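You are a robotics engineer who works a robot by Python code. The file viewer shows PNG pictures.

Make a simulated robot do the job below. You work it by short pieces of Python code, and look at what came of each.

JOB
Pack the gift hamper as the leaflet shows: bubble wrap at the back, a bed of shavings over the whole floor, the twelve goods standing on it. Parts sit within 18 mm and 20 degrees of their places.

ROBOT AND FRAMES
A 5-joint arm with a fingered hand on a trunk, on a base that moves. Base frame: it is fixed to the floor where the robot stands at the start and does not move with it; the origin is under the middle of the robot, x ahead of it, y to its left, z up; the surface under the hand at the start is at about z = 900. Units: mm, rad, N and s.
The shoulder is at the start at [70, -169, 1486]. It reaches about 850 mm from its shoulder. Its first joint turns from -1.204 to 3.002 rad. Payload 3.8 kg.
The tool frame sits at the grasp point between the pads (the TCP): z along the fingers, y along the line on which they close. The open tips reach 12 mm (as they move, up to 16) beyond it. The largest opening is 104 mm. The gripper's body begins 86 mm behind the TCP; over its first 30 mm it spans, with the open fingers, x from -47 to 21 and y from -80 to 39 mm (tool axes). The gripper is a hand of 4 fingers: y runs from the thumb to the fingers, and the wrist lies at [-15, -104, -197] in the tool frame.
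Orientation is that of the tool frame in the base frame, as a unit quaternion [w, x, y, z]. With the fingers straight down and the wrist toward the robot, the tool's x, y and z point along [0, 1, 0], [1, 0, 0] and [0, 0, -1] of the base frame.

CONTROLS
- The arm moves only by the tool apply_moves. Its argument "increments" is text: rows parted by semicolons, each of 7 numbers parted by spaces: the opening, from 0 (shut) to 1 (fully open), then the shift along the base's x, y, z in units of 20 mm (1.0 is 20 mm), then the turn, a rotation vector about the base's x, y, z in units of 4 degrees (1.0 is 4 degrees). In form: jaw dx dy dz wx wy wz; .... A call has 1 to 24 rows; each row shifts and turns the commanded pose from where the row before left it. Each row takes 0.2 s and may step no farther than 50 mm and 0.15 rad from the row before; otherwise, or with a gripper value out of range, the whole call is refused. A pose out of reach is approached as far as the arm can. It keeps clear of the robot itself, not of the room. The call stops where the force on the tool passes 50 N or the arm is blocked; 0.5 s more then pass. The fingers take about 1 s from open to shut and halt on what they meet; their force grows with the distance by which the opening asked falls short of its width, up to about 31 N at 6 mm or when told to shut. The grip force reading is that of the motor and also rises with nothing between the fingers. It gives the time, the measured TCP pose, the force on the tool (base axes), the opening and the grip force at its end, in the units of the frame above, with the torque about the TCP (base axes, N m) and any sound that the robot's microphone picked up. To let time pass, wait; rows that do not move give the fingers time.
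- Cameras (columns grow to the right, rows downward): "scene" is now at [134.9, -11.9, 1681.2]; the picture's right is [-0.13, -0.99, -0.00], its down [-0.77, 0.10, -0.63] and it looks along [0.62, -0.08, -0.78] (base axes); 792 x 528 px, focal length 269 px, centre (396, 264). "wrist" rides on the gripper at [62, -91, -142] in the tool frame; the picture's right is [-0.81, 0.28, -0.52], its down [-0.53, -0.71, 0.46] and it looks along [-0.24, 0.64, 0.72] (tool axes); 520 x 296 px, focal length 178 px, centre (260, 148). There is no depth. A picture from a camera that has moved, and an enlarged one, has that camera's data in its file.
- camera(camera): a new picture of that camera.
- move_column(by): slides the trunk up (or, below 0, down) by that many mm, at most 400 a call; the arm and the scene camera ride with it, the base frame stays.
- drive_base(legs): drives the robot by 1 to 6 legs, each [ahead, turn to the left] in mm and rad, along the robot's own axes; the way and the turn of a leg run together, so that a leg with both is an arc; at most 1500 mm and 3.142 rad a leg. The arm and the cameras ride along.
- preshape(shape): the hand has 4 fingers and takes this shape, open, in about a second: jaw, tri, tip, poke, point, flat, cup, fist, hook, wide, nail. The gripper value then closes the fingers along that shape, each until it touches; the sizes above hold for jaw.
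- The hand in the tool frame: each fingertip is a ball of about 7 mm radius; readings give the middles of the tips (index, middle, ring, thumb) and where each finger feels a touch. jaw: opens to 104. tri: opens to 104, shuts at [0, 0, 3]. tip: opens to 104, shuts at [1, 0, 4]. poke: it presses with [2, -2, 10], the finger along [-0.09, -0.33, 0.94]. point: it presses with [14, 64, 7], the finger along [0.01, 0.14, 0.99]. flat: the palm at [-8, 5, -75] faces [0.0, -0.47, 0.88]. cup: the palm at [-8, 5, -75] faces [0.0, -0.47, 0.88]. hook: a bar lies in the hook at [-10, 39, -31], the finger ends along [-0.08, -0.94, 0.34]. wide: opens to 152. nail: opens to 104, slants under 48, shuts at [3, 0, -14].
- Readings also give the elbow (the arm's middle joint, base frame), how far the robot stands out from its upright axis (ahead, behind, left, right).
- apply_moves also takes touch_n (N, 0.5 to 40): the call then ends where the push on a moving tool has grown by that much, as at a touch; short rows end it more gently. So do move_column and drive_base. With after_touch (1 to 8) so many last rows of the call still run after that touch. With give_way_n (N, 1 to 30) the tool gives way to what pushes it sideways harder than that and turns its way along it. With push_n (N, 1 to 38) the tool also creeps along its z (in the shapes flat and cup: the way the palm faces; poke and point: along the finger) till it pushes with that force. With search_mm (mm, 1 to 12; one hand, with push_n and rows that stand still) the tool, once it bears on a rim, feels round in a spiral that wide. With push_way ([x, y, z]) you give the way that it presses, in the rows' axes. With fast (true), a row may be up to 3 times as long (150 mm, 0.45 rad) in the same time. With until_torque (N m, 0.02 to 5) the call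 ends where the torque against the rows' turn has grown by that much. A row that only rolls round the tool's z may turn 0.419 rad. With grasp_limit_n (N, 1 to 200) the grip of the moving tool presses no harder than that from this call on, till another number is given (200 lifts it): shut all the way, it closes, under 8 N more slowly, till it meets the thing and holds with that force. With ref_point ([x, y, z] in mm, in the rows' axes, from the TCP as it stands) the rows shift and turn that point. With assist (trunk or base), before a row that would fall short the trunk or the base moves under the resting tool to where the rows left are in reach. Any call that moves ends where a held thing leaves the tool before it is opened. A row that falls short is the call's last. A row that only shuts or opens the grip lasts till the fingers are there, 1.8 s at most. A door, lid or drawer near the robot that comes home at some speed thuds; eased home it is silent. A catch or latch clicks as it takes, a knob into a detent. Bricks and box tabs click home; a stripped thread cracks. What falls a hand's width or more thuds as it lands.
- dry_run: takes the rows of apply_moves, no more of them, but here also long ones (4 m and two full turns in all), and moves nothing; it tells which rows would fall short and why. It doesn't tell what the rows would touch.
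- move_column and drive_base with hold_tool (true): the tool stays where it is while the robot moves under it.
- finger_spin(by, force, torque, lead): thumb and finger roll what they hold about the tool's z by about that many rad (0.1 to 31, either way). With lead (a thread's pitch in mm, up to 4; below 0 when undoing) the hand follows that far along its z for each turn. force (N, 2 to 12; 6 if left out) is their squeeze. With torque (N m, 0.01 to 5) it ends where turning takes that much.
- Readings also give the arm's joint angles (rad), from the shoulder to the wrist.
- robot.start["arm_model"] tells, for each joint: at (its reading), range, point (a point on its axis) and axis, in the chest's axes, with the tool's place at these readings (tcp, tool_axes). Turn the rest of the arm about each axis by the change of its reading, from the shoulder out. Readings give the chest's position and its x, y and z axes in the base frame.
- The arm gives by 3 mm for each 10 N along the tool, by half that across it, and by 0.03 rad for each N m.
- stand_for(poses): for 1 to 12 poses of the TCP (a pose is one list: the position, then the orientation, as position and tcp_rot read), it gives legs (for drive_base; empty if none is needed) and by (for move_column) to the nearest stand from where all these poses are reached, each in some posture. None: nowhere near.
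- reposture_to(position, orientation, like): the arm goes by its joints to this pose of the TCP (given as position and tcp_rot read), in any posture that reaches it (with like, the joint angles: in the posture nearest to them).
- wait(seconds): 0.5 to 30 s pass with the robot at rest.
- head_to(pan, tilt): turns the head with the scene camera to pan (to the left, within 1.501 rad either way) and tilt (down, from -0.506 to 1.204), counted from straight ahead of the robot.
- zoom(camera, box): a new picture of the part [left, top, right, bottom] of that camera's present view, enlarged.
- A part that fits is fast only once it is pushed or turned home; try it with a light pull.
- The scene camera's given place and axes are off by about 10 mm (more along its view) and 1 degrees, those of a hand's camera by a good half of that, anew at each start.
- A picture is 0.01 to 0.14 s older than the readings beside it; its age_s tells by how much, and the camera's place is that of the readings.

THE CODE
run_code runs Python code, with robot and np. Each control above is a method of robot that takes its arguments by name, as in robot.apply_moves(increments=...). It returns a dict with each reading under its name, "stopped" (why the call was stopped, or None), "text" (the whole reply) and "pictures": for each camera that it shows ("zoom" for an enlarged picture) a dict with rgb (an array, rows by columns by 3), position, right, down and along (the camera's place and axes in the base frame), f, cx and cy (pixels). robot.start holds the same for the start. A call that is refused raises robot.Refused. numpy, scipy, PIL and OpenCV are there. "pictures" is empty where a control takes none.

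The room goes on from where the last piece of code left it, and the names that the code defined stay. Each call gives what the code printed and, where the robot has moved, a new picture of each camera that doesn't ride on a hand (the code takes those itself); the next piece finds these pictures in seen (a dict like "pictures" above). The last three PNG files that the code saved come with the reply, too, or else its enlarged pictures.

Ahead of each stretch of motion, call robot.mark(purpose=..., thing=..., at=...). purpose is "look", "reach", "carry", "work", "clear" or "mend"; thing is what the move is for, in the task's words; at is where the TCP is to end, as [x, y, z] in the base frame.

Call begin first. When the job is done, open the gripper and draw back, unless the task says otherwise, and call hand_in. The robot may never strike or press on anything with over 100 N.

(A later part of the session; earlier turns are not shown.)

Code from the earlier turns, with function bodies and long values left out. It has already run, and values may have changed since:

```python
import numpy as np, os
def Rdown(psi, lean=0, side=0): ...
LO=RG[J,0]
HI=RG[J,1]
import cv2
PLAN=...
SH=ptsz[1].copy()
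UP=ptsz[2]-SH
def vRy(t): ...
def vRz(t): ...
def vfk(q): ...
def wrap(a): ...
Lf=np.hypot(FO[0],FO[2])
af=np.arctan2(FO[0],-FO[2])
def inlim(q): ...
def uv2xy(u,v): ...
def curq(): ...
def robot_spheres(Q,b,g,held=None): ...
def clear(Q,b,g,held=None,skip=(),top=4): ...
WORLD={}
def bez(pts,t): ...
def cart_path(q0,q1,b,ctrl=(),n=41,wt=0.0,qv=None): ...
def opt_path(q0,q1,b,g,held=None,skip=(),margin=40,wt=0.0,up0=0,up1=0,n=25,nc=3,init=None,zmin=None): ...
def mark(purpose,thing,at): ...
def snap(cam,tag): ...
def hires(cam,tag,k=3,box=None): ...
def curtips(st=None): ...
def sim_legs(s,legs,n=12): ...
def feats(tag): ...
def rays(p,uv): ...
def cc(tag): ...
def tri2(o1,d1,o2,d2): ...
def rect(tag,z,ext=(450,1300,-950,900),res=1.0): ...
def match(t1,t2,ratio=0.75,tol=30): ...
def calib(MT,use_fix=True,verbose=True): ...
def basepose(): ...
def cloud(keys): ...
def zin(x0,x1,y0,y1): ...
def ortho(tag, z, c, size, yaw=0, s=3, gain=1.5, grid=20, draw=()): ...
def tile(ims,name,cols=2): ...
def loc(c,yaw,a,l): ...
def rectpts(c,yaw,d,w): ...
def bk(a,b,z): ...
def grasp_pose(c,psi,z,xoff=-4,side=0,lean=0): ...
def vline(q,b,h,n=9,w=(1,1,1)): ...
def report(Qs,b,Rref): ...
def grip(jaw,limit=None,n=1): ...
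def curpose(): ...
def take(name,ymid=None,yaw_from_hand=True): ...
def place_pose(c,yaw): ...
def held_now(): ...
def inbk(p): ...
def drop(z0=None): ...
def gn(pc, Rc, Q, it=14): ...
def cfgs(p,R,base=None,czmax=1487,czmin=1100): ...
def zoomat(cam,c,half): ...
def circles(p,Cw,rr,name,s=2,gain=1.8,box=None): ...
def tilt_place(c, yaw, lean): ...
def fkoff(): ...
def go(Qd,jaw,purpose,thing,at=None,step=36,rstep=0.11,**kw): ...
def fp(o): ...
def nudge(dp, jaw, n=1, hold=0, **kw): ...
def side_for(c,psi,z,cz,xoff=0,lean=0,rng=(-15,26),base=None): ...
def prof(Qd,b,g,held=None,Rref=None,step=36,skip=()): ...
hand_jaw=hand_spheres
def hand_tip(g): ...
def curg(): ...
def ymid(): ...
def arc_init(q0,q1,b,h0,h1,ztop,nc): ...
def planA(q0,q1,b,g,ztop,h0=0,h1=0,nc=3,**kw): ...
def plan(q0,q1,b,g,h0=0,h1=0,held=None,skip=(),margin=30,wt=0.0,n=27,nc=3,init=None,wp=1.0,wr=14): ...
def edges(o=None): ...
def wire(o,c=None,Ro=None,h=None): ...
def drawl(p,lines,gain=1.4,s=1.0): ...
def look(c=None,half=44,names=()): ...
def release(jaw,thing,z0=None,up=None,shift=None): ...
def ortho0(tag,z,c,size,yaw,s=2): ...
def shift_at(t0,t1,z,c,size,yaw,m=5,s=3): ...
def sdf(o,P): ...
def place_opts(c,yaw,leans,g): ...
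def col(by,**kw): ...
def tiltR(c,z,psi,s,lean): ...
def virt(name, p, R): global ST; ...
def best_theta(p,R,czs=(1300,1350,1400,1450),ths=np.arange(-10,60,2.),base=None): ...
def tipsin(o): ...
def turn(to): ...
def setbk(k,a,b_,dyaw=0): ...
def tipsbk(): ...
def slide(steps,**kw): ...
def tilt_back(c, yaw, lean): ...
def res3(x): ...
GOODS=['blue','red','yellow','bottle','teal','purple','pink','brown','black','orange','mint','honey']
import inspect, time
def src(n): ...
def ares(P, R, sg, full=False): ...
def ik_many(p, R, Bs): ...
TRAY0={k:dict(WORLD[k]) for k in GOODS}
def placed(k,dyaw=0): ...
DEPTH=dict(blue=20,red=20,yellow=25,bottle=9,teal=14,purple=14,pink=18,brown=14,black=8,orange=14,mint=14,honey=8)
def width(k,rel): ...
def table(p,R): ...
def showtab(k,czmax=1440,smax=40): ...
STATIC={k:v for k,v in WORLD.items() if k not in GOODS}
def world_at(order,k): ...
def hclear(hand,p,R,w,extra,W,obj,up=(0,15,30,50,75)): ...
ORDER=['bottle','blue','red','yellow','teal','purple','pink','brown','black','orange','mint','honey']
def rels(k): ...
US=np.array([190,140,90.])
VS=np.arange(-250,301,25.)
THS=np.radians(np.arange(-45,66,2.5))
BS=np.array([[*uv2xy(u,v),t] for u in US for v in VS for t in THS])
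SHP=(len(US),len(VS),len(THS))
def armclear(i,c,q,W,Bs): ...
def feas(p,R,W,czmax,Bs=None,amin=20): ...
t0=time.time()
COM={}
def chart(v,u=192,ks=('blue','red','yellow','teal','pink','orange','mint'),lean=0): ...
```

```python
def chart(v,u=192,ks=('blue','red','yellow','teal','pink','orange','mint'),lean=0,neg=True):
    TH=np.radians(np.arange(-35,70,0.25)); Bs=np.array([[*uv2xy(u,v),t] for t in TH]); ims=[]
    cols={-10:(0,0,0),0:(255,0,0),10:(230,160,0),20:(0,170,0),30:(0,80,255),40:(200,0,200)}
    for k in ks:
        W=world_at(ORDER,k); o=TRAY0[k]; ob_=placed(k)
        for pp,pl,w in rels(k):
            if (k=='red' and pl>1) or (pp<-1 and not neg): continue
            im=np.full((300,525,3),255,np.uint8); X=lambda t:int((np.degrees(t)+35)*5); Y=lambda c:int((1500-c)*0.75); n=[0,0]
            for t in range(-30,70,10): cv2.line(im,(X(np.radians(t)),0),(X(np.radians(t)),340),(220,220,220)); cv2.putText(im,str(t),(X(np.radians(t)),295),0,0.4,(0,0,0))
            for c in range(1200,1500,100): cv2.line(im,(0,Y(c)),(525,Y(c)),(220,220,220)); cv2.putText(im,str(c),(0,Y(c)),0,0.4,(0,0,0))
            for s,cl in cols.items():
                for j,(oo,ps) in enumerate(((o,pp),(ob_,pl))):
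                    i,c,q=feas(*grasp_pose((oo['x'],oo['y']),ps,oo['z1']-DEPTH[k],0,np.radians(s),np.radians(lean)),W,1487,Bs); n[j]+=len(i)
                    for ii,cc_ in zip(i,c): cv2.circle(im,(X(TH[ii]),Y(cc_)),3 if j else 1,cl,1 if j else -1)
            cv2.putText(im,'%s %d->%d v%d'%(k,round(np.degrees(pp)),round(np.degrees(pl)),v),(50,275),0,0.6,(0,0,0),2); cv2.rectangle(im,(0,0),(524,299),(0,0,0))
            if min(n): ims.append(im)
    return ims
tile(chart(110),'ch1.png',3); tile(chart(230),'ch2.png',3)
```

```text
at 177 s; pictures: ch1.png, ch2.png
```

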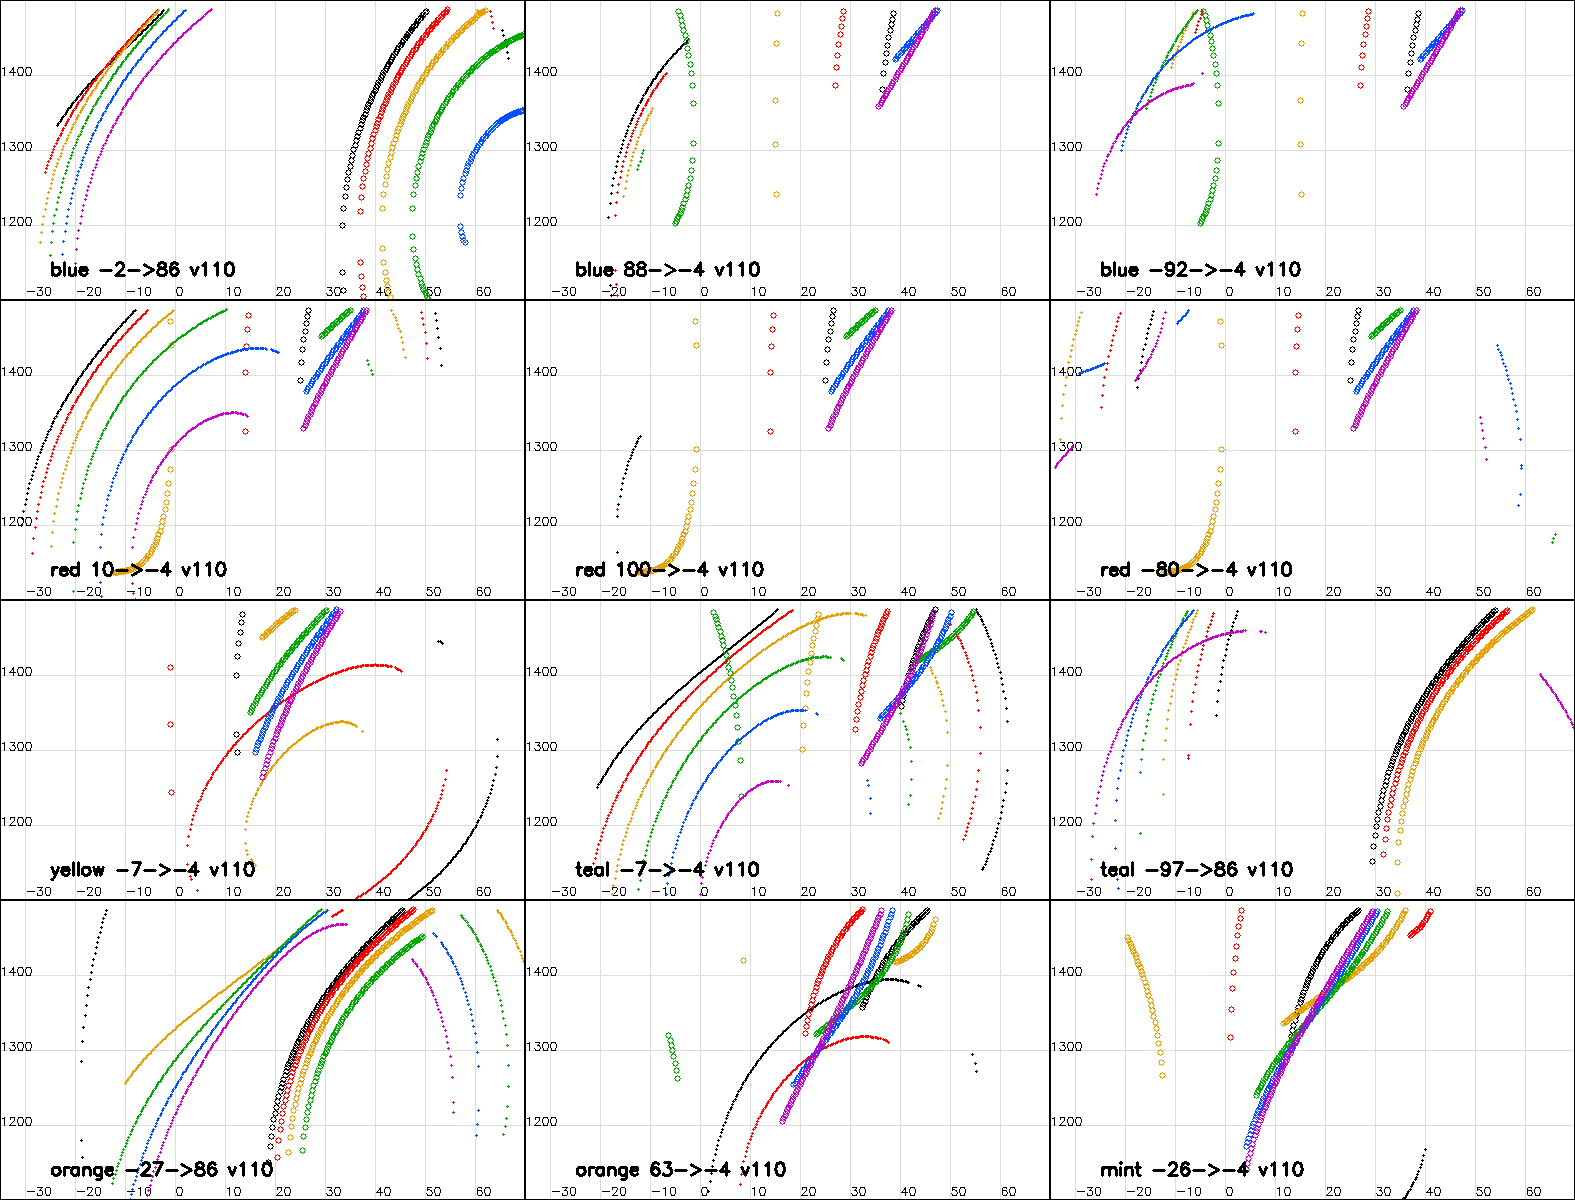

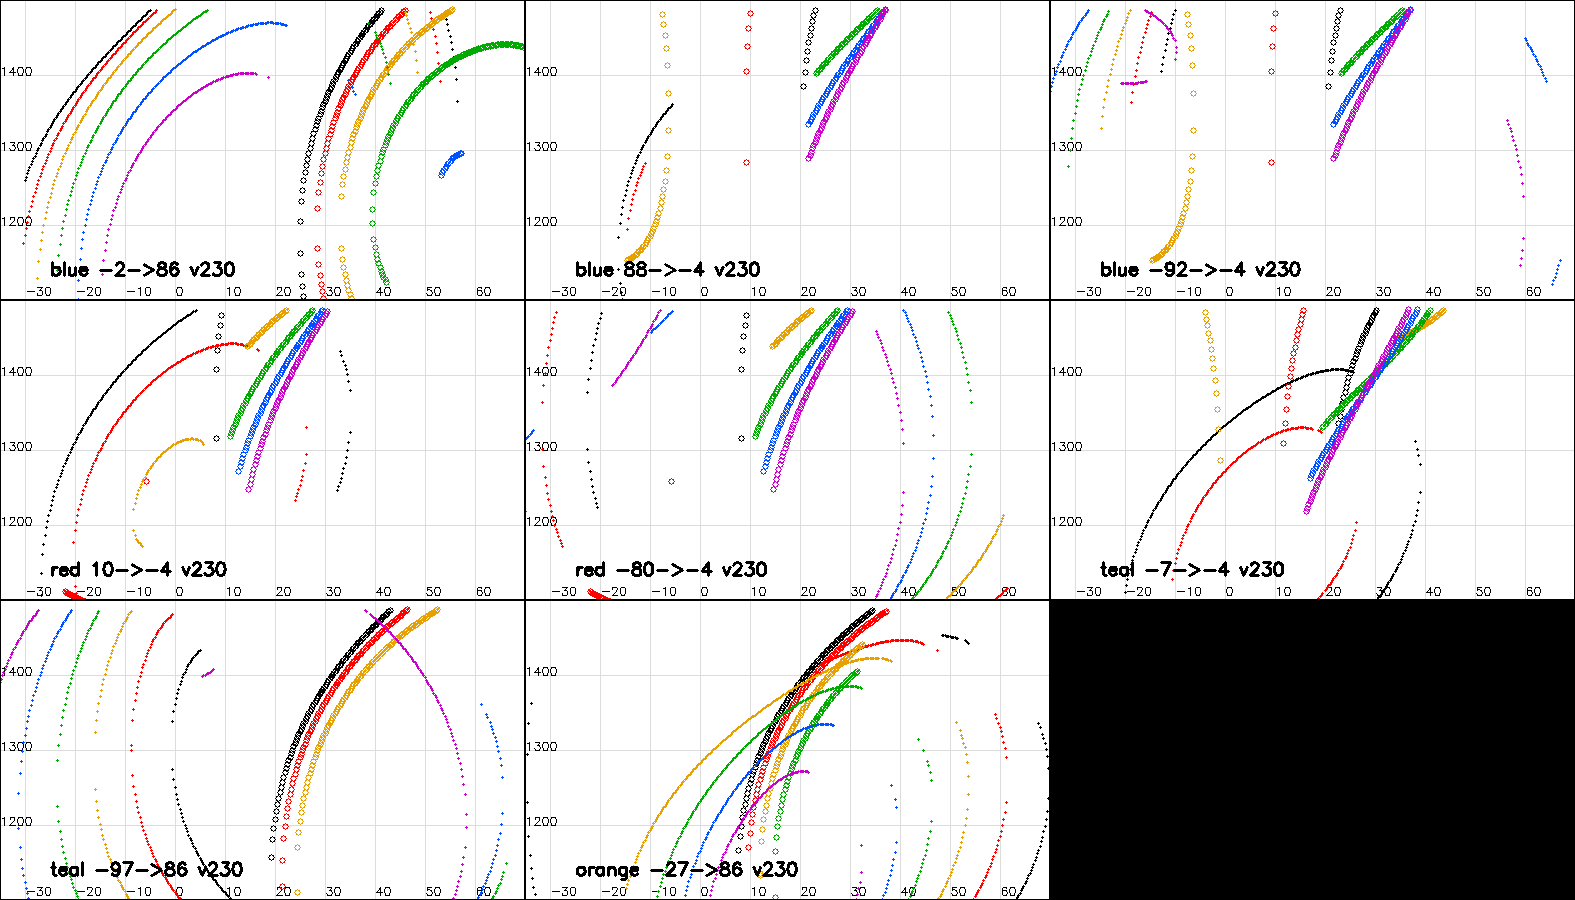

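```python
DEPTH=dict(blue=20,red=20,yellow=25,bottle=9,teal=11,purple=11,pink=15,brown=11,black=8,orange=11,mint=11,honey=8)
SHAPE={k:('jaw' if PLAN[k][1]>40 else 'tip') for k in GOODS}; HANDS=dict(jaw=hand_jaw,tip=hand_tip)
SR=dict(blue=(-15,42),red=(-15,42),yellow=(-15,35),bottle=(-12,15),teal=(-20,18),purple=(-20,18),pink=(-20,25),brown=(-20,18),black=(-20,15),orange=(-20,18),mint=(-20,18),honey=(-20,15))
VS2=np.array([-60,0,60,120,180,240.]); TH2=np.radians(np.arange(-30,61,2.5)); CZ2=np.arange(1230,1470,25.)
BS2=np.array([[*uv2xy(192,v),t] for v in VS2 for t in TH2])
def by_side(o,z,psi,sr,Bs,czs,lean=0):
    ss=np.radians(np.linspace(*sr,int((sr[1]-sr[0])/3)+1)); Rs=np.array([Rdown(psi,lean,s) for s in ss]); Rb=vRz(-Bs[:,2])
    P0=np.einsum('nij,nj->ni',Rb,np.array([o['x'],o['y'],z])-np.c_[Bs[:,:2],0*Bs[:,0]]); P=P0[:,None]-czs[None,:,None]*np.array([0,0,1.]); Rc=Rb[:,None]@Rs[None]
    out=[]
    for sg in (1,-1):
        e,v=ares(P[:,:,None],Rc[:,None],sg); i,j,k=np.where(v[...,:-1]&v[...,1:]&(e[...,:-1]*e[...,1:]<0))
        s=ss[k]+(ss[1]-ss[0])*e[i,j,k]/(e[i,j,k]-e[i,j,k+1])
        q,ee,_=ares(P[i,j],Rb[i]@Rdown(psi,lean,0)@vRy(s),sg,True); ok=inlim(q)&(np.abs(ee)<0.02)
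        out.append(np.c_[i,czs[j],s,q][ok])
    return np.concatenate(out)
def configs(k,o,psi,w,extra,W,need):
    z=o['z1']-DEPTH[k]; A=by_side(o,z,psi,SR[k],BS2,CZ2)
    if not len(A): return np.zeros((0,10))
    sg=np.radians(np.linspace(*SR[k],7)); hc=[hclear(HANDS[SHAPE[k]],*grasp_pose((o['x'],o['y']),psi,z,0,s),w,extra,W,o)[0] for s in sg]
    h=np.interp(A[:,2],sg,hc); ac=armclear(A[:,0].astype(int),A[:,1],A[:,3:8],W,BS2); q=A[:,3:8]
    mg=np.minimum(q-LO,HI-q); pen=np.maximum(0,0.3-mg).sum(1)*2+np.maximum(0,0.7-q[:,2])*2+np.maximum(0,12-h)*0.08+np.maximum(0,50-ac)*0.01+np.maximum(0,A[:,1]-1390)*0.005+np.abs(A[:,2])*0.4
    return np.c_[A,0*h+psi,pen][(h>need)&(ac>22)]
def cand(order):
    out={}
    for k in order:
        W=world_at(order,k); o=TRAY0[k]; ob_=placed(k); L=[]
        if o['t']=='c':
            ps=np.radians(np.arange(-60,121,15.)); w=width(k,0)
            L.append((np.concatenate([configs(k,o,p,w,20,W,6) for p in ps]),np.concatenate([configs(k,ob_,p,w,10,W,3) for p in ps])))
        else:
            for pp,pl,w in rels(k):
                if w>90: continue
                L.append((configs(k,o,pp,w,20,W,5),configs(k,ob_,pl,w,10,W,1)))
        out[k]=[(a,b_) for a,b_ in L if len(a) and len(b_)]
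    return out
t0=time.time(); ORDER=['bottle','blue','red','yellow','teal','purple','pink','brown','black','orange','honey','mint']
CD=cand(ORDER); print(time.time()-t0)
for k in ORDER: print(k,[(len(a),len(b_),round(np.degrees(a[0,8])),round(np.degrees(b_[0,8]))) for a,b_ in CD[k]])
```

```text
7.885479688644409
bottle [(2951, 4469, -60, -60)]
blue [(118, 978, 88, -4), (156, 978, -92, -4)]
red [(571, 914, 10, -4), (5, 914, 100, -4), (462, 914, -80, -4)]
yellow [(448, 931, -7, -4)]
teal [(508, 562, -7, -4), (110, 109, 83, 86), (308, 109, -97, 86)]
purple [(3704, 3313, -60, -60)]
pink [(199, 862, -19, -4)]
brown [(4398, 4025, -60, -60)]
black [(2411, 1820, -60, -60)]
orange [(845, 143, -27, 86), (392, 107, 63, -4)]
honey [(1194, 2013, -60, -60)]
mint [(294, 773, -26, -4), (31, 183, 64, 86)]
at 177 s; pictures: none, as the robot has not moved
```

```python
from scipy.spatial.distance import cdist
nT=len(TH2); WQ=np.array([1,1,0.7,0.5,0.4])
def feat(A):
    i=A[:,0].astype(int); return i//nT,TH2[i%nT],A[:,3:8]*WQ,A[:,1]
def trans(A,cA,Bc,carry,LAT=3.0):
    va,ta,qa,za=feat(A); vb,tb,qb,zb=feat(Bc); best=np.full(len(Bc),1e9); arg=np.zeros(len(Bc),int)
    for v in np.unique(vb):
        mb=np.where(vb==v)[0]; ma=np.where((va==v)&(cA<1e8))[0] if carry else np.where(cA<cA.min()+6)[0]
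        if not len(ma): continue
        dt=tb[mb][None]-ta[ma][:,None]; wrong=(dt<0) if carry else (dt>0)
        ct=(np.abs(dt)>0.01)*(0.9+np.abs(dt)*(0.8+1.5*wrong))
        M=cA[ma][:,None]+cdist(qa[ma],qb[mb])*(0.8 if carry else 0.5)+np.abs(za[ma][:,None]-zb[mb][None])*0.002
        if carry: M=M+ct+1e9*(np.abs(A[ma,2][:,None]-Bc[mb,2][None])>0.025)
        else: dv=np.abs(VS2[va[ma]]-VS2[v])[:,None]; M=M+np.where(dv>0,LAT+dv*0.004,ct)
        arg[mb]=ma[M.argmin(0)]; best[mb]=M.min(0)
    return best+Bc[:,9],arg
def dp(order,CD,LAT=3.0,verbose=True):
    prev=None; hist=[]
    for k in order:
        PL=[];CO=[];BKP=[]
        for A,Bq in CD[k]:
            if prev is None: va,ta,qa,za=feat(A); cA=A[:,9]+(400-VS2[va])*0.003+np.linalg.norm(qa-curq()*WQ,axis=1)*0.5; aA=np.zeros(len(A),int)
            else: cA,aA=trans(prev[0],prev[1],A,False,LAT)
            cB,aB=trans(A,cA,Bq,True); PL.append(Bq);CO.append(cB);BKP.append(np.c_[A[aB],aA[aB]])
        prev=(np.concatenate(PL),np.concatenate(CO)); hist.append((prev[0],prev[1],np.concatenate(BKP)))
    j=prev[1].argmin(); tot=prev[1][j]; res_=[]
    for k,(PL,CO,BKP) in zip(order[::-1],hist[::-1]): res_.append((k,BKP[j,:10],PL[j],CO[j])); j=int(BKP[j,10])
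    res_=res_[::-1]
    if verbose:
        for k,a,b_,c in res_:
            f=lambda a:'v%d th%5.1f cz%d psi%4d s%3d q%s pen%.1f'%(VS2[int(a[0])//nT],np.degrees(TH2[int(a[0])%nT]),a[1],round(np.degrees(a[8])),round(np.degrees(a[2])),np.round(a[3:8],1),a[9])
            print('%-7s'%k,f(a),'->',f(b_),'%.1f'%c)
    return tot,res_
t0=time.time(); tot,SEQ=dp(ORDER,CD); print(tot,time.time()-t0)
```

```text
bottle  v240 th-25.0 cz1380 psi -60 s -2 q[ 0.8  0.4  1.3 -1.5  0.4] pen0.0 -> v240 th-25.0 cz1380 psi -15 s -2 q[ 1.1 -0.1  0.9 -1.4 -0.1] pen0.0 2.3
blue    v240 th-25.0 cz1380 psi -92 s 11 q[ 0.4  0.5  1.8 -1.7  1.1] pen0.1 -> v240 th -7.5 cz1380 psi  -4 s 10 q[ 0.8 -0.2  1.4 -1.5  0.1] pen0.2 5.1
red     v240 th-30.0 cz1380 psi -80 s -2 q[ 0.7  0.5  1.3 -1.5  0.6] pen0.0 -> v240 th -5.0 cz1380 psi  -4 s -1 q[ 0.8  0.   1.5 -1.6 -0. ] pen0.0 8.4
yellow  v0 th 35.0 cz1405 psi  -7 s 26 q[-0.8  1.5  0.7  0.7  2.3] pen0.3 -> v0 th 35.0 cz1455 psi  -4 s 25 q[-0.9  2.   1.7 -0.3  2.8] pen0.7 15.8
teal    v0 th  0.0 cz1255 psi  83 s -1 q[-0.9  2.2  1.   1.4  0.9] pen0.2 -> v0 th 45.0 cz1280 psi  86 s -2 q[-0.7  2.3  1.7  0.4  1.7] pen0.0 20.6
purple  v0 th-22.5 cz1255 psi  45 s-14 q[-0.7  2.2  1.6  0.7  1.2] pen0.1 -> v0 th 37.5 cz1255 psi 120 s-14 q[-0.6  2.3  1.6  0.8  1. ] pen0.1 24.7
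pink    v0 th  7.5 cz1230 psi -19 s 10 q[-1.   2.1  0.7  0.7  2.6] pen0.4 -> v0 th  7.5 cz1380 psi  -4 s  9 q[ 0.5 -0.   1.8 -1.6  0.3] pen0.1 29.8
brown   v0 th  7.5 cz1380 psi -45 s-16 q[ 0.4  0.7  1.4 -1.5  0.6] pen0.1 -> v0 th  7.5 cz1380 psi  15 s-15 q[ 0.4  0.1  1.9 -1.6 -0.2] pen0.1 30.9
black   v0 th  7.5 cz1380 psi -60 s-20 q[ 0.4  0.8  1.3 -1.5  0.8] pen0.1 -> v0 th 25.0 cz1405 psi  60 s-19 q[ 0.2 -0.2  1.9 -1.4 -0.7] pen0.3 34.0
orange  v0 th 25.0 cz1455 psi -27 s 16 q[-0.9  1.4  1.5 -0.3  2.3] pen0.6 -> v0 th 50.0 cz1405 psi  86 s 16 q[-1.   1.9  1.7  0.5  1.5] pen1.3 39.0
honey   v0 th 20.0 cz1405 psi  30 s -9 q[-0.9  1.4  0.7  0.8  1.1] pen0.2 -> v0 th 20.0 cz1330 psi  90 s -9 q[-0.8  2.1  1.9  0.3  1.1] pen0.1 42.1
mint    v0 th 20.0 cz1380 psi -26 s 16 q[-0.9  1.5  0.8  0.5  2.3] pen0.2 -> v0 th 42.5 cz1430 psi  -4 s 16 q[-0.9  1.5  2.2 -0.9  2.3] pen0.4 45.6
45.60541453051659 1.33489990234375
at 177 s; pictures: none, as the robot has not moved
```

```python
import itertools
ROWS=[['blue','red','yellow','bottle'],['teal','purple','pink','brown'],['black','orange','mint','honey']]
def world_set(done,k):
    W=dict(STATIC)
    for n in GOODS:
        if n!=k: W[n]=placed(n) if n in done else TRAY0[n]
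    return W
def cand1(k,done):
    W=world_set(done,k); o=TRAY0[k]; ob_=placed(k); L=[]
    if o['t']=='c':
        ps=np.radians(np.arange(-75,121,15.)); w=width(k,0)
        L.append((np.concatenate([configs(k,o,p,w,20,W,6) for p in ps]),np.concatenate([configs(k,ob_,p,w,10,W,3) for p in ps])))
    else:
        for pp,pl,w in rels(k):
            if w<90: L.append((configs(k,o,pp,w,20,W,5),configs(k,ob_,pl,w,10,W,1)))
    # things in the way of the carry
    a=np.array([o['x'],o['y']]);e=np.array([ob_['x'],ob_['y']]); top=1000
    for n,x in W.items():
        if n in GOODS:
            d=np.array([x['x'],x['y']])-a; f=d@(e-a)/((e-a)@(e-a))
            if 0.02<f<0.98 and np.linalg.norm(d-f*(e-a))<55: top=max(top,x['z1'] if n not in done else min(x['z1'],1050))
    return [(a_,b_) for a_,b_ in L if len(a_) and len(b_)],(top-1000)*0.008
t0=time.time(); CC={}
for ri,row in enumerate(ROWS):
    base_=[n for r_ in ROWS[:ri] for n in r_]
    for m in range(4):
        for sub in itertools.combinations(row,m):
            for k in row:
                if k not in sub: CC[k,frozenset(sub)]=cand1(k,base_+list(sub))
    print(ri,time.time()-t0)
```

```text
0 15.872842788696289
1 40.06858491897583
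2 60.65955424308777
at 177 s; pictures: none, as the robot has not moved
```

```python
def hk(LAT=3.0,rows=ROWS,start=None,first_done=frozenset()):
    cur=start
    for ri,row in enumerate(rows):
        d0=first_done if ri==0 else frozenset(); lay={d0:cur}
        for m in range(len(d0),4):
            nxt={}
            for sub,st in lay.items():
                for k in row:
                    if k in sub: continue
                    L,ex=CC[k,sub]
                    for A,Bq in L:
                        if st is None: va,ta,qa,za=feat(A); cA=A[:,9]+(400-VS2[va])*0.003+np.linalg.norm(qa-curq()*WQ,axis=1)*0.5; aA=np.zeros(len(A),int)
                        else: cA,aA=trans(st[0],st[1],A,False,LAT)
                        cB,aB=trans(A,cA,Bq,True); cB=cB+ex; keep=np.where(cB<cB.min()+5)[0]
                        if cB.min()>1e8: continue
                        nxt.setdefault(sub|{k},[]).append((Bq[keep],cB[keep],[((st[2][aA[aB[j]]] if st else ())+((k,A[aB[j]],Bq[j],cB[j]),)) for j in keep]))
            lay={}
            for s,L in nxt.items():
                P=np.concatenate([l[0] for l in L]);C=np.concatenate([l[1] for l in L]);H=[h for l in L for h in l[2]]; o=np.argsort(C)[:3500]; lay[s]=(P[o],C[o],[H[j] for j in o])
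        cur=lay[frozenset(row)]
    return cur[2][cur[1].argmin()]
def pseq(S):
    for k,a,b_,c in S:
        f=lambda a:'v%d th%5.1f cz%d psi%4d s%3d q%s pen%.1f'%(VS2[int(a[0])//nT],np.degrees(TH2[int(a[0])%nT]),a[1],round(np.degrees(a[8])),round(np.degrees(a[2])),np.round(a[3:8],1),a[9])
        print('%-7s'%k,f(a),'->',f(b_),'%.1f'%c)
t0=time.time(); S1=hk(3.0); pseq(S1); print(time.time()-t0)
S2=hk(8.0); pseq(S2)
S3=hk(1.5); print(); pseq(S3)
```

```text
yellow  v0 th 32.5 cz1355 psi  -7 s 34 q[-0.7  1.5  0.6  0.9  2.4] pen0.4 -> v0 th 32.5 cz1405 psi  -4 s 35 q[-0.7  1.9  1.7 -0.2  2.8] pen0.5 3.5
blue    v0 th 12.5 cz1455 psi -92 s 25 q[-0.7  1.   2.3 -1.7  2.6] pen0.8 -> v0 th 12.5 cz1405 psi  -4 s 24 q[ 0.7 -0.1  1.3 -1.3  0.5] pen0.3 8.3
bottle  v0 th-17.5 cz1405 psi -45 s  7 q[ 0.4  0.2  1.9 -1.7  0.5] pen0.1 -> v0 th-17.5 cz1405 psi   0 s  7 q[ 1.  -0.3  1.1 -1.4 -0.1] pen0.5 11.4
red     v0 th-17.5 cz1455 psi -80 s 12 q[ 0.   0.5  2.  -1.6  1.3] pen0.4 -> v0 th 15.0 cz1405 psi  -4 s 12 q[ 0.7  0.   1.5 -1.6  0.4] pen0.2 15.5
teal    v0 th 15.0 cz1405 psi  83 s-11 q[-1.1  1.7  1.   1.1  0.6] pen0.6 -> v0 th 45.0 cz1305 psi  86 s-11 q[-0.7  2.2  1.8  0.1  1.6] pen0.1 19.9
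pink    v0 th 10.0 cz1280 psi -19 s  7 q[-1.1  2.   0.7  0.6  2.5] pen0.4 -> v0 th 10.0 cz1380 psi  -4 s  8 q[ 0.4  0.   1.9 -1.7  0.3] pen0.1 25.1
brown   v0 th 10.0 cz1405 psi -45 s-18 q[ 0.4  0.7  1.3 -1.5  0.7] pen0.2 -> v0 th 10.0 cz1380 psi  15 s-17 q[ 0.4  0.2  1.9 -1.6 -0.2] pen0.1 26.5
purple  v0 th-25.0 cz1380 psi -60 s -7 q[ 0.4  0.4  1.8 -1.7  0.5] pen0.0 -> v0 th 15.0 cz1380 psi  30 s -6 q[ 0.5 -0.1  1.8 -1.6 -0.3] pen0.1 30.6
honey   v0 th 15.0 cz1380 psi  45 s-16 q[-0.9  1.5  0.8  0.9  0.9] pen0.2 -> v0 th 15.0 cz1280 psi  75 s-15 q[-0.7  2.2  2.1  0.   1.3] pen0.1 33.4
orange  v0 th 15.0 cz1405 psi -27 s 10 q[-1.1  1.9  1.7 -0.4  2.7] pen0.6 -> v0 th 42.5 cz1355 psi  86 s  9 q[-0.8  2.   1.8  0.4  1.5] pen0.3 37.3
mint    v0 th  7.5 cz1330 psi -26 s 11 q[-1.   1.8  1.1  0.3  2.4] pen0.3 -> v0 th  7.5 cz1380 psi  -4 s 12 q[ 0.2 -0.   2.1 -1.6  0.3] pen0.1 41.9
black   v0 th  7.5 cz1380 psi -60 s-20 q[ 0.4  0.8  1.3 -1.5  0.8] pen0.1 -> v0 th 45.0 cz1380 psi  45 s-19 q[ 0.1  0.3  2.1 -1.6 -0. ] pen0.2 45.0
19.708235263824463
yellow  v0 th 32.5 cz1355 psi  -7 s 34 q[-0.7  1.5  0.6  0.9  2.4] pen0.4 -> v0 th 32.5 cz1405 psi  -4 s 35 q[-0.7  1.9  1.7 -0.2  2.8] pen0.5 3.5
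blue    v0 th 12.5 cz1455 psi -92 s 25 q[-0.7  1.   2.3 -1.7  2.6] pen0.8 -> v0 th 12.5 cz1405 psi  -4 s 24 q[ 0.7 -0.1  1.3 -1.3  0.5] pen0.3 8.3
bottle  v0 th-17.5 cz1405 psi -45 s  7 q[ 0.4  0.2  1.9 -1.7  0.5] pen0.1 -> v0 th-17.5 cz1405 psi   0 s  7 q[ 1.  -0.3  1.1 -1.4 -0.1] pen0.5 11.4
red     v0 th-17.5 cz1455 psi -80 s 12 q[ 0.   0.5  2.  -1.6  1.3] pen0.4 -> v0 th 15.0 cz1405 psi  -4 s 12 q[ 0.7  0.   1.5 -1.6  0.4] pen0.2 15.5
teal    v0 th 15.0 cz1405 psi  83 s-11 q[-1.1  1.7  1.   1.1  0.6] pen0.6 -> v0 th 45.0 cz1305 psi  86 s-11 q[-0.7  2.2  1.8  0.1  1.6] pen0.1 19.9
pink    v0 th 10.0 cz1280 psi -19 s  7 q[-1.1  2.   0.7  0.6  2.5] pen0.4 -> v0 th 10.0 cz1380 psi  -4 s  8 q[ 0.4  0.   1.9 -1.7  0.3] pen0.1 25.1
brown   v0 th 10.0 cz1405 psi -45 s-18 q[ 0.4  0.7  1.3 -1.5  0.7] pen0.2 -> v0 th 10.0 cz1380 psi  15 s-17 q[ 0.4  0.2  1.9 -1.6 -0.2] pen0.1 26.5
purple  v0 th-25.0 cz1380 psi -60 s -7 q[ 0.4  0.4  1.8 -1.7  0.5] pen0.0 -> v0 th 15.0 cz1380 psi  30 s -6 q[ 0.5 -0.1  1.8 -1.6 -0.3] pen0.1 30.6
honey   v0 th 15.0 cz1380 psi  45 s-16 q[-0.9  1.5  0.8  0.9  0.9] pen0.2 -> v0 th 15.0 cz1280 psi  75 s-15 q[-0.7  2.2  2.1  0.   1.3] pen0.1 33.4
orange  v0 th 15.0 cz1405 psi -27 s 10 q[-1.1  1.9  1.7 -0.4  2.7] pen0.6 -> v0 th 42.5 cz1355 psi  86 s  9 q[-0.8  2.   1.8  0.4  1.5] pen0.3 37.3
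mint    v0 th  7.5 cz1330 psi -26 s 11 q[-1.   1.8  1.1  0.3  2.4] pen0.3 -> v0 th  7.5 cz1380 psi  -4 s 12 q[ 0.2 -0.   2.1 -1.6  0.3] pen0.1 41.9
black   v0 th  7.5 cz1380 psi -60 s-20 q[ 0.4  0.8  1.3 -1.5  0.8] pen0.1 -> v0 th 45.0 cz1380 psi  45 s-19 q[ 0.1  0.3  2.1 -1.6 -0. ] pen0.2 45.0

blue    v240 th-22.5 cz1405 psi -92 s  8 q[ 0.3  0.6  1.7 -1.7  1.2] pen0.1 -> v240 th -2.5 cz1380 psi  -4 s  7 q[ 0.8 -0.1  1.5 -1.6  0.1] pen0.0 3.6
bottle  v240 th-25.0 cz1380 psi -60 s -2 q[ 0.8  0.4  1.3 -1.5  0.4] pen0.0 -> v240 th-25.0 cz1380 psi -15 s -2 q[ 1.1 -0.1  0.9 -1.4 -0.1] pen0.0 5.6
red     v240 th-25.0 cz1380 psi -80 s -7 q[ 0.7  0.6  1.3 -1.6  0.6] pen0.1 -> v240 th  2.5 cz1380 psi  -4 s -7 q[ 0.8  0.2  1.6 -1.7  0. ] pen0.0 7.9
yellow  v60 th 22.5 cz1305 psi  -7 s 19 q[-0.9  1.8  0.7  0.8  2.4] pen0.2 -> v60 th 22.5 cz1405 psi  -4 s 20 q[-0.9  2.3  1.7 -0.2  2.9] pen0.7 14.0
teal    v60 th 22.5 cz1380 psi  83 s-13 q[-1.1  1.5  0.6  1.4  0.5] pen0.7 -> v60 th 37.5 cz1280 psi  86 s-13 q[-0.7  2.3  1.9  0.1  1.5] pen0.1 18.2
purple  v0 th-22.5 cz1255 psi  45 s-14 q[-0.7  2.2  1.6  0.7  1.2] pen0.1 -> v0 th 37.5 cz1255 psi 120 s-14 q[-0.6  2.3  1.6  0.8  1. ] pen0.1 22.3
pink    v0 th  7.5 cz1230 psi -19 s 10 q[-1.   2.1  0.7  0.7  2.6] pen0.4 -> v0 th  7.5 cz1380 psi  -4 s  9 q[ 0.5 -0.   1.8 -1.6  0.3] pen0.1 27.6
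brown   v0 th  7.5 cz1380 psi -45 s-16 q[ 0.4  0.7  1.4 -1.5  0.6] pen0.1 -> v0 th  7.5 cz1380 psi  15 s-15 q[ 0.4  0.1  1.9 -1.6 -0.2] pen0.1 28.8
black   v0 th  7.5 cz1380 psi -60 s-20 q[ 0.4  0.8  1.3 -1.5  0.8] pen0.1 -> v0 th 27.5 cz1355 psi  60 s-20 q[ 0.3 -0.1  2.  -1.6 -0.7] pen0.1 31.7
mint    v0 th 27.5 cz1430 psi -26 s -1 q[-1.1  1.4  0.9  0.2  2.2] pen0.8 -> v0 th 27.5 cz1430 psi  -4 s  0 q[-0.1  0.4  2.1 -1.5  0.7] pen0.2 35.8
honey   v0 th 27.5 cz1430 psi  15 s -3 q[-0.9  1.2  0.6  0.8  1.4] pen0.6 -> v0 th 27.5 cz1405 psi  75 s -3 q[-0.9  1.9  1.8  0.2  1.2] pen0.3 38.6
orange  v0 th 15.0 cz1405 psi -27 s 10 q[-1.1  1.9  1.7 -0.4  2.7] pen0.6 -> v0 th 42.5 cz1355 psi  86 s  9 q[-0.8  2.   1.8  0.4  1.5] pen0.4 43.3
at 177 s; pictures: none, as the robot has not moved
```

```python
def fam(q):
    vx=UP[0]+Lf*np.sin(q[...,2]+af); vz=UP[2]-Lf*np.cos(q[...,2]+af); return q[...,2]+q[...,3]-np.arctan2(vx,-vz)
def trans(A,cA,Bc,carry,LAT=3.0):
    va,ta,qa,za=feat(A); vb,tb,qb,zb=feat(Bc); best=np.full(len(Bc),1e9); arg=np.zeros(len(Bc),int); fa=fam(A[:,3:8])>0; fb=fam(Bc[:,3:8])>0
    for v in np.unique(vb):
        mb=np.where(vb==v)[0]; ma=np.where((va==v)&(cA<1e8))[0] if carry else np.where(cA<cA.min()+6)[0]
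        if not len(ma): continue
        dt=tb[mb][None]-ta[ma][:,None]; wrong=(dt<0) if carry else (dt>0)
        ct=(np.abs(dt)>0.01)*(0.8+np.abs(dt)*(0.7+1.5*wrong))
        M=cA[ma][:,None]+cdist(qa[ma],qb[mb])*(0.9 if carry else 0.6)+np.abs(za[ma][:,None]-zb[mb][None])*0.002
        if carry: M=M+ct+1e9*(np.abs(A[ma,2][:,None]-Bc[mb,2][None])>0.025)+5*(fa[ma][:,None]!=fb[mb][None])
        else: dv=np.abs(VS2[va[ma]]-VS2[v])[:,None]; M=M+np.where(dv>0,LAT+dv*0.004,ct)
        arg[mb]=ma[M.argmin(0)]; best[mb]=M.min(0)
    return best+Bc[:,9],arg
def pseq(S):
    for k,a,b_,c in S:
        f=lambda a:'v%d th%5.1f cz%d psi%4d s%3d q%s f%.1f p%.1f'%(VS2[int(a[0])//nT],np.degrees(TH2[int(a[0])%nT]),a[1],round(np.degrees(a[8])),round(np.degrees(a[2])),np.round(a[3:8],1),fam(a[3:8]),a[9])
        print('%-7s'%k,f(a),'->',f(b_),'%.1f'%c)
    print()
S1=hk(3.0); pseq(S1); S3=hk(1.5); pseq(S3)
```

```text
blue    v240 th-22.5 cz1380 psi -92 s  6 q[ 0.4  0.6  1.7 -1.8  1.1] f-0.8 p0.2 -> v240 th  0.0 cz1380 psi  -4 s  5 q[ 0.7 -0.   1.5 -1.6  0.1] f-0.8 p0.0 3.5
bottle  v240 th-25.0 cz1380 psi -60 s -2 q[ 0.8  0.4  1.3 -1.5  0.4] f-0.8 p0.0 -> v240 th-25.0 cz1380 psi -15 s -2 q[ 1.1 -0.1  0.9 -1.4 -0.1] f-0.9 p0.0 5.6
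red     v240 th-25.0 cz1380 psi -80 s -7 q[ 0.7  0.6  1.3 -1.6  0.6] f-0.9 p0.1 -> v240 th  2.5 cz1380 psi  -4 s -7 q[ 0.8  0.2  1.6 -1.7  0. ] f-0.8 p0.0 7.9
yellow  v-60 th -5.0 cz1380 psi  -7 s-13 q[ 0.9  0.2  1.1 -1.3 -0.2] f-0.7 p0.1 -> v-60 th 37.5 cz1380 psi  -4 s-13 q[ 0.6  0.6  1.7 -1.9  0.4] f-0.9 p0.4 15.2
brown   v-60 th  0.0 cz1355 psi -45 s -2 q[ 0.5  0.5  1.5 -1.6  0.6] f-0.7 p0.0 -> v-60 th  0.0 cz1355 psi  15 s -2 q[ 0.5 -0.1  1.7 -1.6 -0.2] f-0.7 p0.1 17.5
teal    v-60 th  0.0 cz1280 psi  83 s -2 q[-0.9  2.2  1.3  1.1  0.9] f1.8 p0.1 -> v-60 th 52.5 cz1305 psi  86 s -2 q[-0.8  2.2  1.6  0.3  1.7] f1.2 p0.0 22.0
purple  v-60 th-17.5 cz1305 psi  45 s -1 q[-0.8  2.2  1.6  0.7  1.3] f1.6 p0.0 -> v-60 th 47.5 cz1330 psi 105 s -2 q[-0.8  2.2  1.5  0.7  1.3] f1.5 p0.4 25.9
pink    v-60 th 20.0 cz1330 psi -19 s 23 q[-0.9  1.7  0.8  0.6  2.4] f1.1 p0.2 -> v-60 th 42.5 cz1430 psi  -4 s 23 q[-0.9  1.9  2.  -0.7  2.7] f0.5 p0.6 30.9
orange  v-60 th 20.0 cz1405 psi -27 s 16 q[-1.   1.8  1.8 -0.5  2.6] f0.5 p0.5 -> v-60 th 45.0 cz1280 psi  86 s 16 q[-0.7  2.2  1.8  0.5  1.8] f1.5 p1.0 36.1
black   v-60 th  0.0 cz1255 psi  30 s -8 q[-0.8  2.1  1.4  0.4  1.6] f1.2 p0.1 -> v-60 th 52.5 cz1255 psi 120 s -8 q[-0.7  2.2  1.8  0.5  1.3] f1.5 p0.1 39.8
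honey   v-60 th -7.5 cz1255 psi  30 s -9 q[-0.8  2.1  1.4  0.5  1.5] f1.3 p0.1 -> v-60 th 22.5 cz1255 psi 105 s -8 q[-0.7  2.3  1.9  0.6  1.1] f1.6 p0.1 43.2
mint    v-60 th 22.5 cz1355 psi  64 s-20 q[-0.9  1.5  0.7  1.   0.7] f1.4 p0.2 -> v-60 th 42.5 cz1405 psi  86 s-19 q[-0.9  1.7  2.1 -0.3  0.9] f0.9 p0.2 46.9

blue    v240 th-22.5 cz1380 psi -92 s  6 q[ 0.4  0.6  1.7 -1.8  1.1] f-0.8 p0.2 -> v240 th  0.0 cz1380 psi  -4 s  5 q[ 0.7 -0.   1.5 -1.6  0.1] f-0.8 p0.0 3.5
bottle  v240 th-27.5 cz1380 psi -60 s  0 q[ 0.8  0.3  1.3 -1.5  0.4] f-0.8 p0.0 -> v240 th-27.5 cz1380 psi -15 s -1 q[ 1.1 -0.1  0.8 -1.3 -0.1] f-0.9 p0.1 5.6
red     v240 th-27.5 cz1380 psi -80 s -4 q[ 0.7  0.6  1.3 -1.5  0.6] f-0.8 p0.0 -> v240 th -2.5 cz1380 psi  -4 s -3 q[ 0.8  0.1  1.5 -1.7 -0. ] f-0.8 p0.0 7.9
yellow  v-60 th-15.0 cz1380 psi  -7 s -8 q[ 1.   0.   0.8 -1.2 -0.2] f-0.7 p0.1 -> v-60 th 32.5 cz1380 psi  -4 s -7 q[ 0.6  0.5  1.7 -1.8  0.4] f-0.9 p0.3 13.9
pink    v-60 th 32.5 cz1380 psi -19 s 23 q[-0.8  1.4  0.5  0.8  2.3] f1.1 p0.5 -> v-60 th 42.5 cz1430 psi  -4 s 23 q[-0.9  1.9  2.  -0.7  2.7] f0.5 p0.6 19.0
teal    v-60 th  0.0 cz1280 psi  83 s -2 q[-0.9  2.2  1.3  1.1  0.9] f1.8 p0.1 -> v-60 th 52.5 cz1305 psi  86 s -2 q[-0.8  2.2  1.6  0.3  1.7] f1.2 p0.0 23.9
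purple  v60 th-20.0 cz1305 psi  30 s-14 q[-0.8  2.1  1.4  0.5  1.3] f1.3 p0.1 -> v60 th 35.0 cz1330 psi 120 s-15 q[-0.8  2.1  1.6  0.7  0.8] f1.6 p0.1 28.5
brown   v60 th 12.5 cz1305 psi  30 s -4 q[-0.9  1.9  1.   0.7  1.6] f1.3 p0.1 -> v60 th 12.5 cz1280 psi  45 s -3 q[-0.7  2.3  1.8  0.2  1.9] f1.2 p0.2 31.1
honey   v60 th 12.5 cz1330 psi  30 s-14 q[-0.9  1.5  0.7  0.9  1.2] f1.3 p0.3 -> v60 th 12.5 cz1305 psi  90 s-13 q[-0.8  2.1  1.9  0.4  1. ] f1.5 p0.1 33.3
black   v60 th 12.5 cz1305 psi  15 s  1 q[-0.9  1.7  0.8  0.8  1.7] f1.2 p0.1 -> v60 th 42.5 cz1305 psi 105 s  1 q[-0.8  2.2  1.9  0.4  1.3] f1.5 p0.0 36.1
mint    v60 th 15.0 cz1280 psi -26 s 16 q[-0.9  1.6  0.6  0.8  2.4] f1.1 p0.5 -> v60 th 15.0 cz1305 psi  -4 s 17 q[-0.8  2.5  2.3 -0.7  2.9] f0.6 p1.1 41.2
orange  v60 th 15.0 cz1405 psi -27 s 14 q[-1.   1.7  1.5 -0.2  2.5] f0.6 p0.4 -> v60 th 35.0 cz1330 psi  86 s 13 q[-0.8  2.1  1.8  0.5  1.5] f1.5 p0.7 45.3
at 177 s; pictures: none, as the robot has not moved
```

```python
VS2=np.array([-240,-180,-120,-60,0,80,160,240,300.]); TH2=np.radians(np.arange(-35,76,2.5)); CZ2=np.arange(1255,1470,25.); nT=len(TH2)
BS2=np.array([[*uv2xy(192,v),t] for v in VS2 for t in TH2])
def configs(k,o,psi,w,extra,W,need):
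    z=o['z1']-DEPTH[k]; A=by_side(o,z,psi,SR[k],BS2,CZ2)
    if not len(A): return np.zeros((0,10))
    sg=np.radians(np.linspace(*SR[k],7)); hc=[hclear(HANDS[SHAPE[k]],*grasp_pose((o['x'],o['y']),psi,z,0,s),w,extra,W,o)[0] for s in sg]
    h=np.interp(A[:,2],sg,hc); ac=armclear(A[:,0].astype(int),A[:,1],A[:,3:8],W,BS2); q=A[:,3:8]; up=fam(q)>0
    mg=np.minimum(q-LO,HI-q); pen=np.maximum(0,0.3-mg).sum(1)*2+np.maximum(0,0.7-q[:,2])*2+np.maximum(0,12-h)*0.08+np.maximum(0,50-ac)*0.01+up*(0.25+np.maximum(0,A[:,1]-1390)*0.005)+np.abs(A[:,2])*0.4
    return np.c_[A,0*h+psi,pen][(h>need)&(ac>22)]
t0=time.time(); CC={}
for ri,row in enumerate(ROWS):
    base_=[n for r_ in ROWS[:ri] for n in r_]
    for m in range(4):
        for sub in itertools.combinations(row,m):
            for k in row:
                if k not in sub: CC[k,frozenset(sub)]=cand1(k,base_+list(sub))
print(time.time()-t0)
```

```text
80.3360276222229
at 177 s; pictures: none, as the robot has not moved
```

```python
S1=hk(3.0); pseq(S1); S3=hk(1.5); pseq(S3)
```

```text
blue    v300 th-25.0 cz1455 psi -92 s  8 q[ 0.4  0.5  1.4 -1.4  1.1] f-0.6 p0.1 -> v300 th-20.0 cz1455 psi  -4 s  9 q[ 0.8 -0.3  1.1 -1.3 -0.1] f-0.7 p0.4 3.6
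bottle  v300 th-20.0 cz1455 psi -75 s  1 q[ 0.7  0.5  1.  -1.3  0.7] f-0.7 p0.0 -> v300 th-20.0 cz1455 psi -30 s  2 q[ 1.   0.1  0.9 -1.2  0.1] f-0.8 p0.0 4.7
red     v300 th-20.0 cz1455 psi -80 s-11 q[ 0.7  0.7  0.8 -1.2  0.6] f-0.8 p0.1 -> v300 th -2.5 cz1455 psi  -4 s-10 q[ 0.7  0.2  1.5 -1.5 -0.1] f-0.7 p0.1 7.0
yellow  v-60 th -5.0 cz1455 psi  -7 s-13 q[ 0.8  0.2  0.9 -1.1 -0.1] f-0.6 p0.1 -> v-60 th 37.5 cz1455 psi  -4 s-12 q[ 0.5  0.5  1.7 -1.7  0.5] f-0.8 p0.1 14.3
teal    v-60 th-22.5 cz1455 psi  -7 s-19 q[ 0.3  0.1  1.6 -1.2 -0.4] f-0.3 p0.1 -> v-60 th 67.5 cz1455 psi  -4 s-18 q[ 0.1  0.7  1.7 -1.8  1. ] f-0.9 p0.9 20.0
purple  v-60 th-10.0 cz1455 psi -75 s -6 q[ 0.   0.6  1.9 -1.7  1.1] f-0.7 p0.0 -> v-60 th 25.0 cz1455 psi  30 s -6 q[ 0.4  0.   1.6 -1.4 -0.1] f-0.5 p0.1 24.0
pink    v-60 th -7.5 cz1430 psi -19 s-20 q[ 0.8  0.4  0.8 -1.  -0.1] f-0.5 p0.1 -> v-60 th 47.5 cz1455 psi  -4 s-18 q[ 0.   0.7  1.9 -1.8  0.8] f-0.7 p0.2 29.0
brown   v-60 th  2.5 cz1405 psi -45 s -3 q[ 0.4  0.5  1.4 -1.4  0.7] f-0.6 p0.0 -> v-60 th  2.5 cz1405 psi  15 s -4 q[ 0.4 -0.1  1.7 -1.5 -0.2] f-0.5 p0.0 31.5
honey   v-60 th  2.5 cz1455 psi -75 s-13 q[ 0.2  0.7  1.2 -1.5  1.1] f-0.8 p0.1 -> v-60 th  2.5 cz1455 psi  30 s-14 q[ 0.1 -0.1  1.8 -1.3 -0.6] f-0.3 p0.6 33.9
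black   v-60 th  2.5 cz1430 psi -45 s-12 q[ 0.3  0.6  1.4 -1.3  0.7] f-0.6 p0.1 -> v-60 th 22.5 cz1430 psi  60 s-11 q[ 0.3 -0.3  1.6 -1.3 -0.7] f-0.4 p0.4 37.2
mint    v-60 th 22.5 cz1355 psi  64 s-20 q[-0.9  1.5  0.7  1.   0.7] f1.4 p0.5 -> v-60 th 42.5 cz1405 psi  86 s-19 q[-0.9  1.7  2.1 -0.3  0.9] f0.9 p0.5 42.2
orange  v-60 th 20.0 cz1405 psi -27 s 16 q[-1.   1.8  1.8 -0.5  2.6] f0.5 p0.7 -> v-60 th 45.0 cz1280 psi  86 s 16 q[-0.7  2.2  1.8  0.5  1.8] f1.5 p1.2 48.1

blue    v300 th-25.0 cz1455 psi -92 s  8 q[ 0.4  0.5  1.4 -1.4  1.1] f-0.6 p0.1 -> v300 th-20.0 cz1455 psi  -4 s  9 q[ 0.8 -0.3  1.1 -1.3 -0.1] f-0.7 p0.4 3.6
bottle  v300 th-20.0 cz1455 psi -75 s  1 q[ 0.7  0.5  1.  -1.3  0.7] f-0.7 p0.0 -> v300 th-20.0 cz1455 psi -30 s  2 q[ 1.   0.1  0.9 -1.2  0.1] f-0.8 p0.0 4.7
red     v300 th-20.0 cz1455 psi -80 s-11 q[ 0.7  0.7  0.8 -1.2  0.6] f-0.8 p0.1 -> v300 th -2.5 cz1455 psi  -4 s-10 q[ 0.7  0.2  1.5 -1.5 -0.1] f-0.7 p0.1 7.0
yellow  v-120 th  5.0 cz1455 psi  -7 s-13 q[ 0.7  0.3  1.1 -1.2  0. ] f-0.6 p0.1 -> v-120 th 45.0 cz1455 psi  -4 s-12 q[ 0.5  0.6  1.6 -1.7  0.6] f-0.8 p0.1 12.7
teal    v-120 th-12.5 cz1455 psi  -7 s-17 q[ 0.2  0.2  1.8 -1.3 -0.2] f-0.3 p0.1 -> v-120 th 72.5 cz1455 psi  -4 s-16 q[ 0.2  0.7  1.5 -1.8  1.1] f-0.9 p0.8 18.1
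purple  v-180 th-17.5 cz1455 psi -30 s -6 q[-0.   0.3  2.1 -1.5  0.3] f-0.3 p0.0 -> v-180 th 27.5 cz1455 psi  45 s -7 q[ 0.6 -0.1  1.3 -1.3 -0.3] f-0.5 p0.0 22.6
pink    v-180 th -5.0 cz1455 psi -19 s-11 q[ 0.7  0.3  1.  -1.1  0.1] f-0.5 p0.1 -> v-180 th 55.0 cz1455 psi  -4 s-10 q[ 0.2  0.6  1.8 -1.7  0.9] f-0.7 p0.1 26.8
brown   v-180 th 15.0 cz1430 psi -45 s  1 q[ 0.2  0.5  1.6 -1.5  1. ] f-0.6 p0.0 -> v-180 th 15.0 cz1430 psi  15 s  2 q[ 0.4 -0.   1.6 -1.4  0. ] f-0.5 p0.1 29.0
black   v-180 th 15.0 cz1430 psi -45 s-12 q[ 0.1  0.7  1.6 -1.5  1. ] f-0.6 p0.1 -> v-180 th 45.0 cz1430 psi  60 s-13 q[ 0.4  0.   1.5 -1.3 -0.3] f-0.4 p0.1 31.7
mint    v-180 th 45.0 cz1380 psi  64 s  4 q[-1.   1.3  0.5  1.4  1. ] f1.6 p1.1 -> v-180 th 45.0 cz1280 psi  86 s  5 q[-0.7  2.2  1.9  0.3  1.7] f1.3 p0.3 36.2
honey   v80 th  7.5 cz1305 psi  15 s-10 q[-0.9  1.7  0.7  0.8  1.5] f1.2 p0.4 -> v80 th  7.5 cz1280 psi  60 s -8 q[-0.7  2.2  2.   0.1  1.5] f1.2 p0.3 41.3
orange  v80 th  7.5 cz1380 psi -27 s  8 q[-1.1  2.   1.5 -0.2  2.6] f0.6 p0.8 -> v80 th 30.0 cz1305 psi  86 s  8 q[-0.8  2.2  1.9  0.5  1.5] f1.5 p0.6 45.5
at 177 s; pictures: none, as the robot has not moved
```

```python
KEEP=(VS2,TH2,CZ2,nT,BS2,CC)
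VS2=np.array([400.]); TH2=np.radians(np.arange(-55,40,1.25)); CZ2=np.array([1380,1405,1430,1455,1484.]); nT=len(TH2); BS2=np.array([[*basepose()[:2],t] for t in TH2])
for order in (['blue','bottle','red'],['bottle','blue','red'],['blue','red','bottle'],['blue','red']):
    CD={k:cand1(k,order[:i])[0] for i,k in enumerate(order)}
    print(order,{k:[(len(a),len(b_)) for a,b_ in v] for k,v in CD.items()})
    if all(CD.values()): tot,S=dp(order,CD,verbose=False); pseq(S)
```

```text
['blue', 'bottle', 'red'] {'blue': [(206, 186)], 'bottle': [(35, 608)], 'red': []}
['bottle', 'blue', 'red'] {'bottle': [(35, 608)], 'blue': [(206, 186)], 'red': []}
['blue', 'red', 'bottle'] {'blue': [(206, 186)], 'red': [], 'bottle': [(35, 608)]}
['blue', 'red'] {'blue': [(206, 186)], 'red': []}
at 177 s; pictures: none, as the robot has not moved
```

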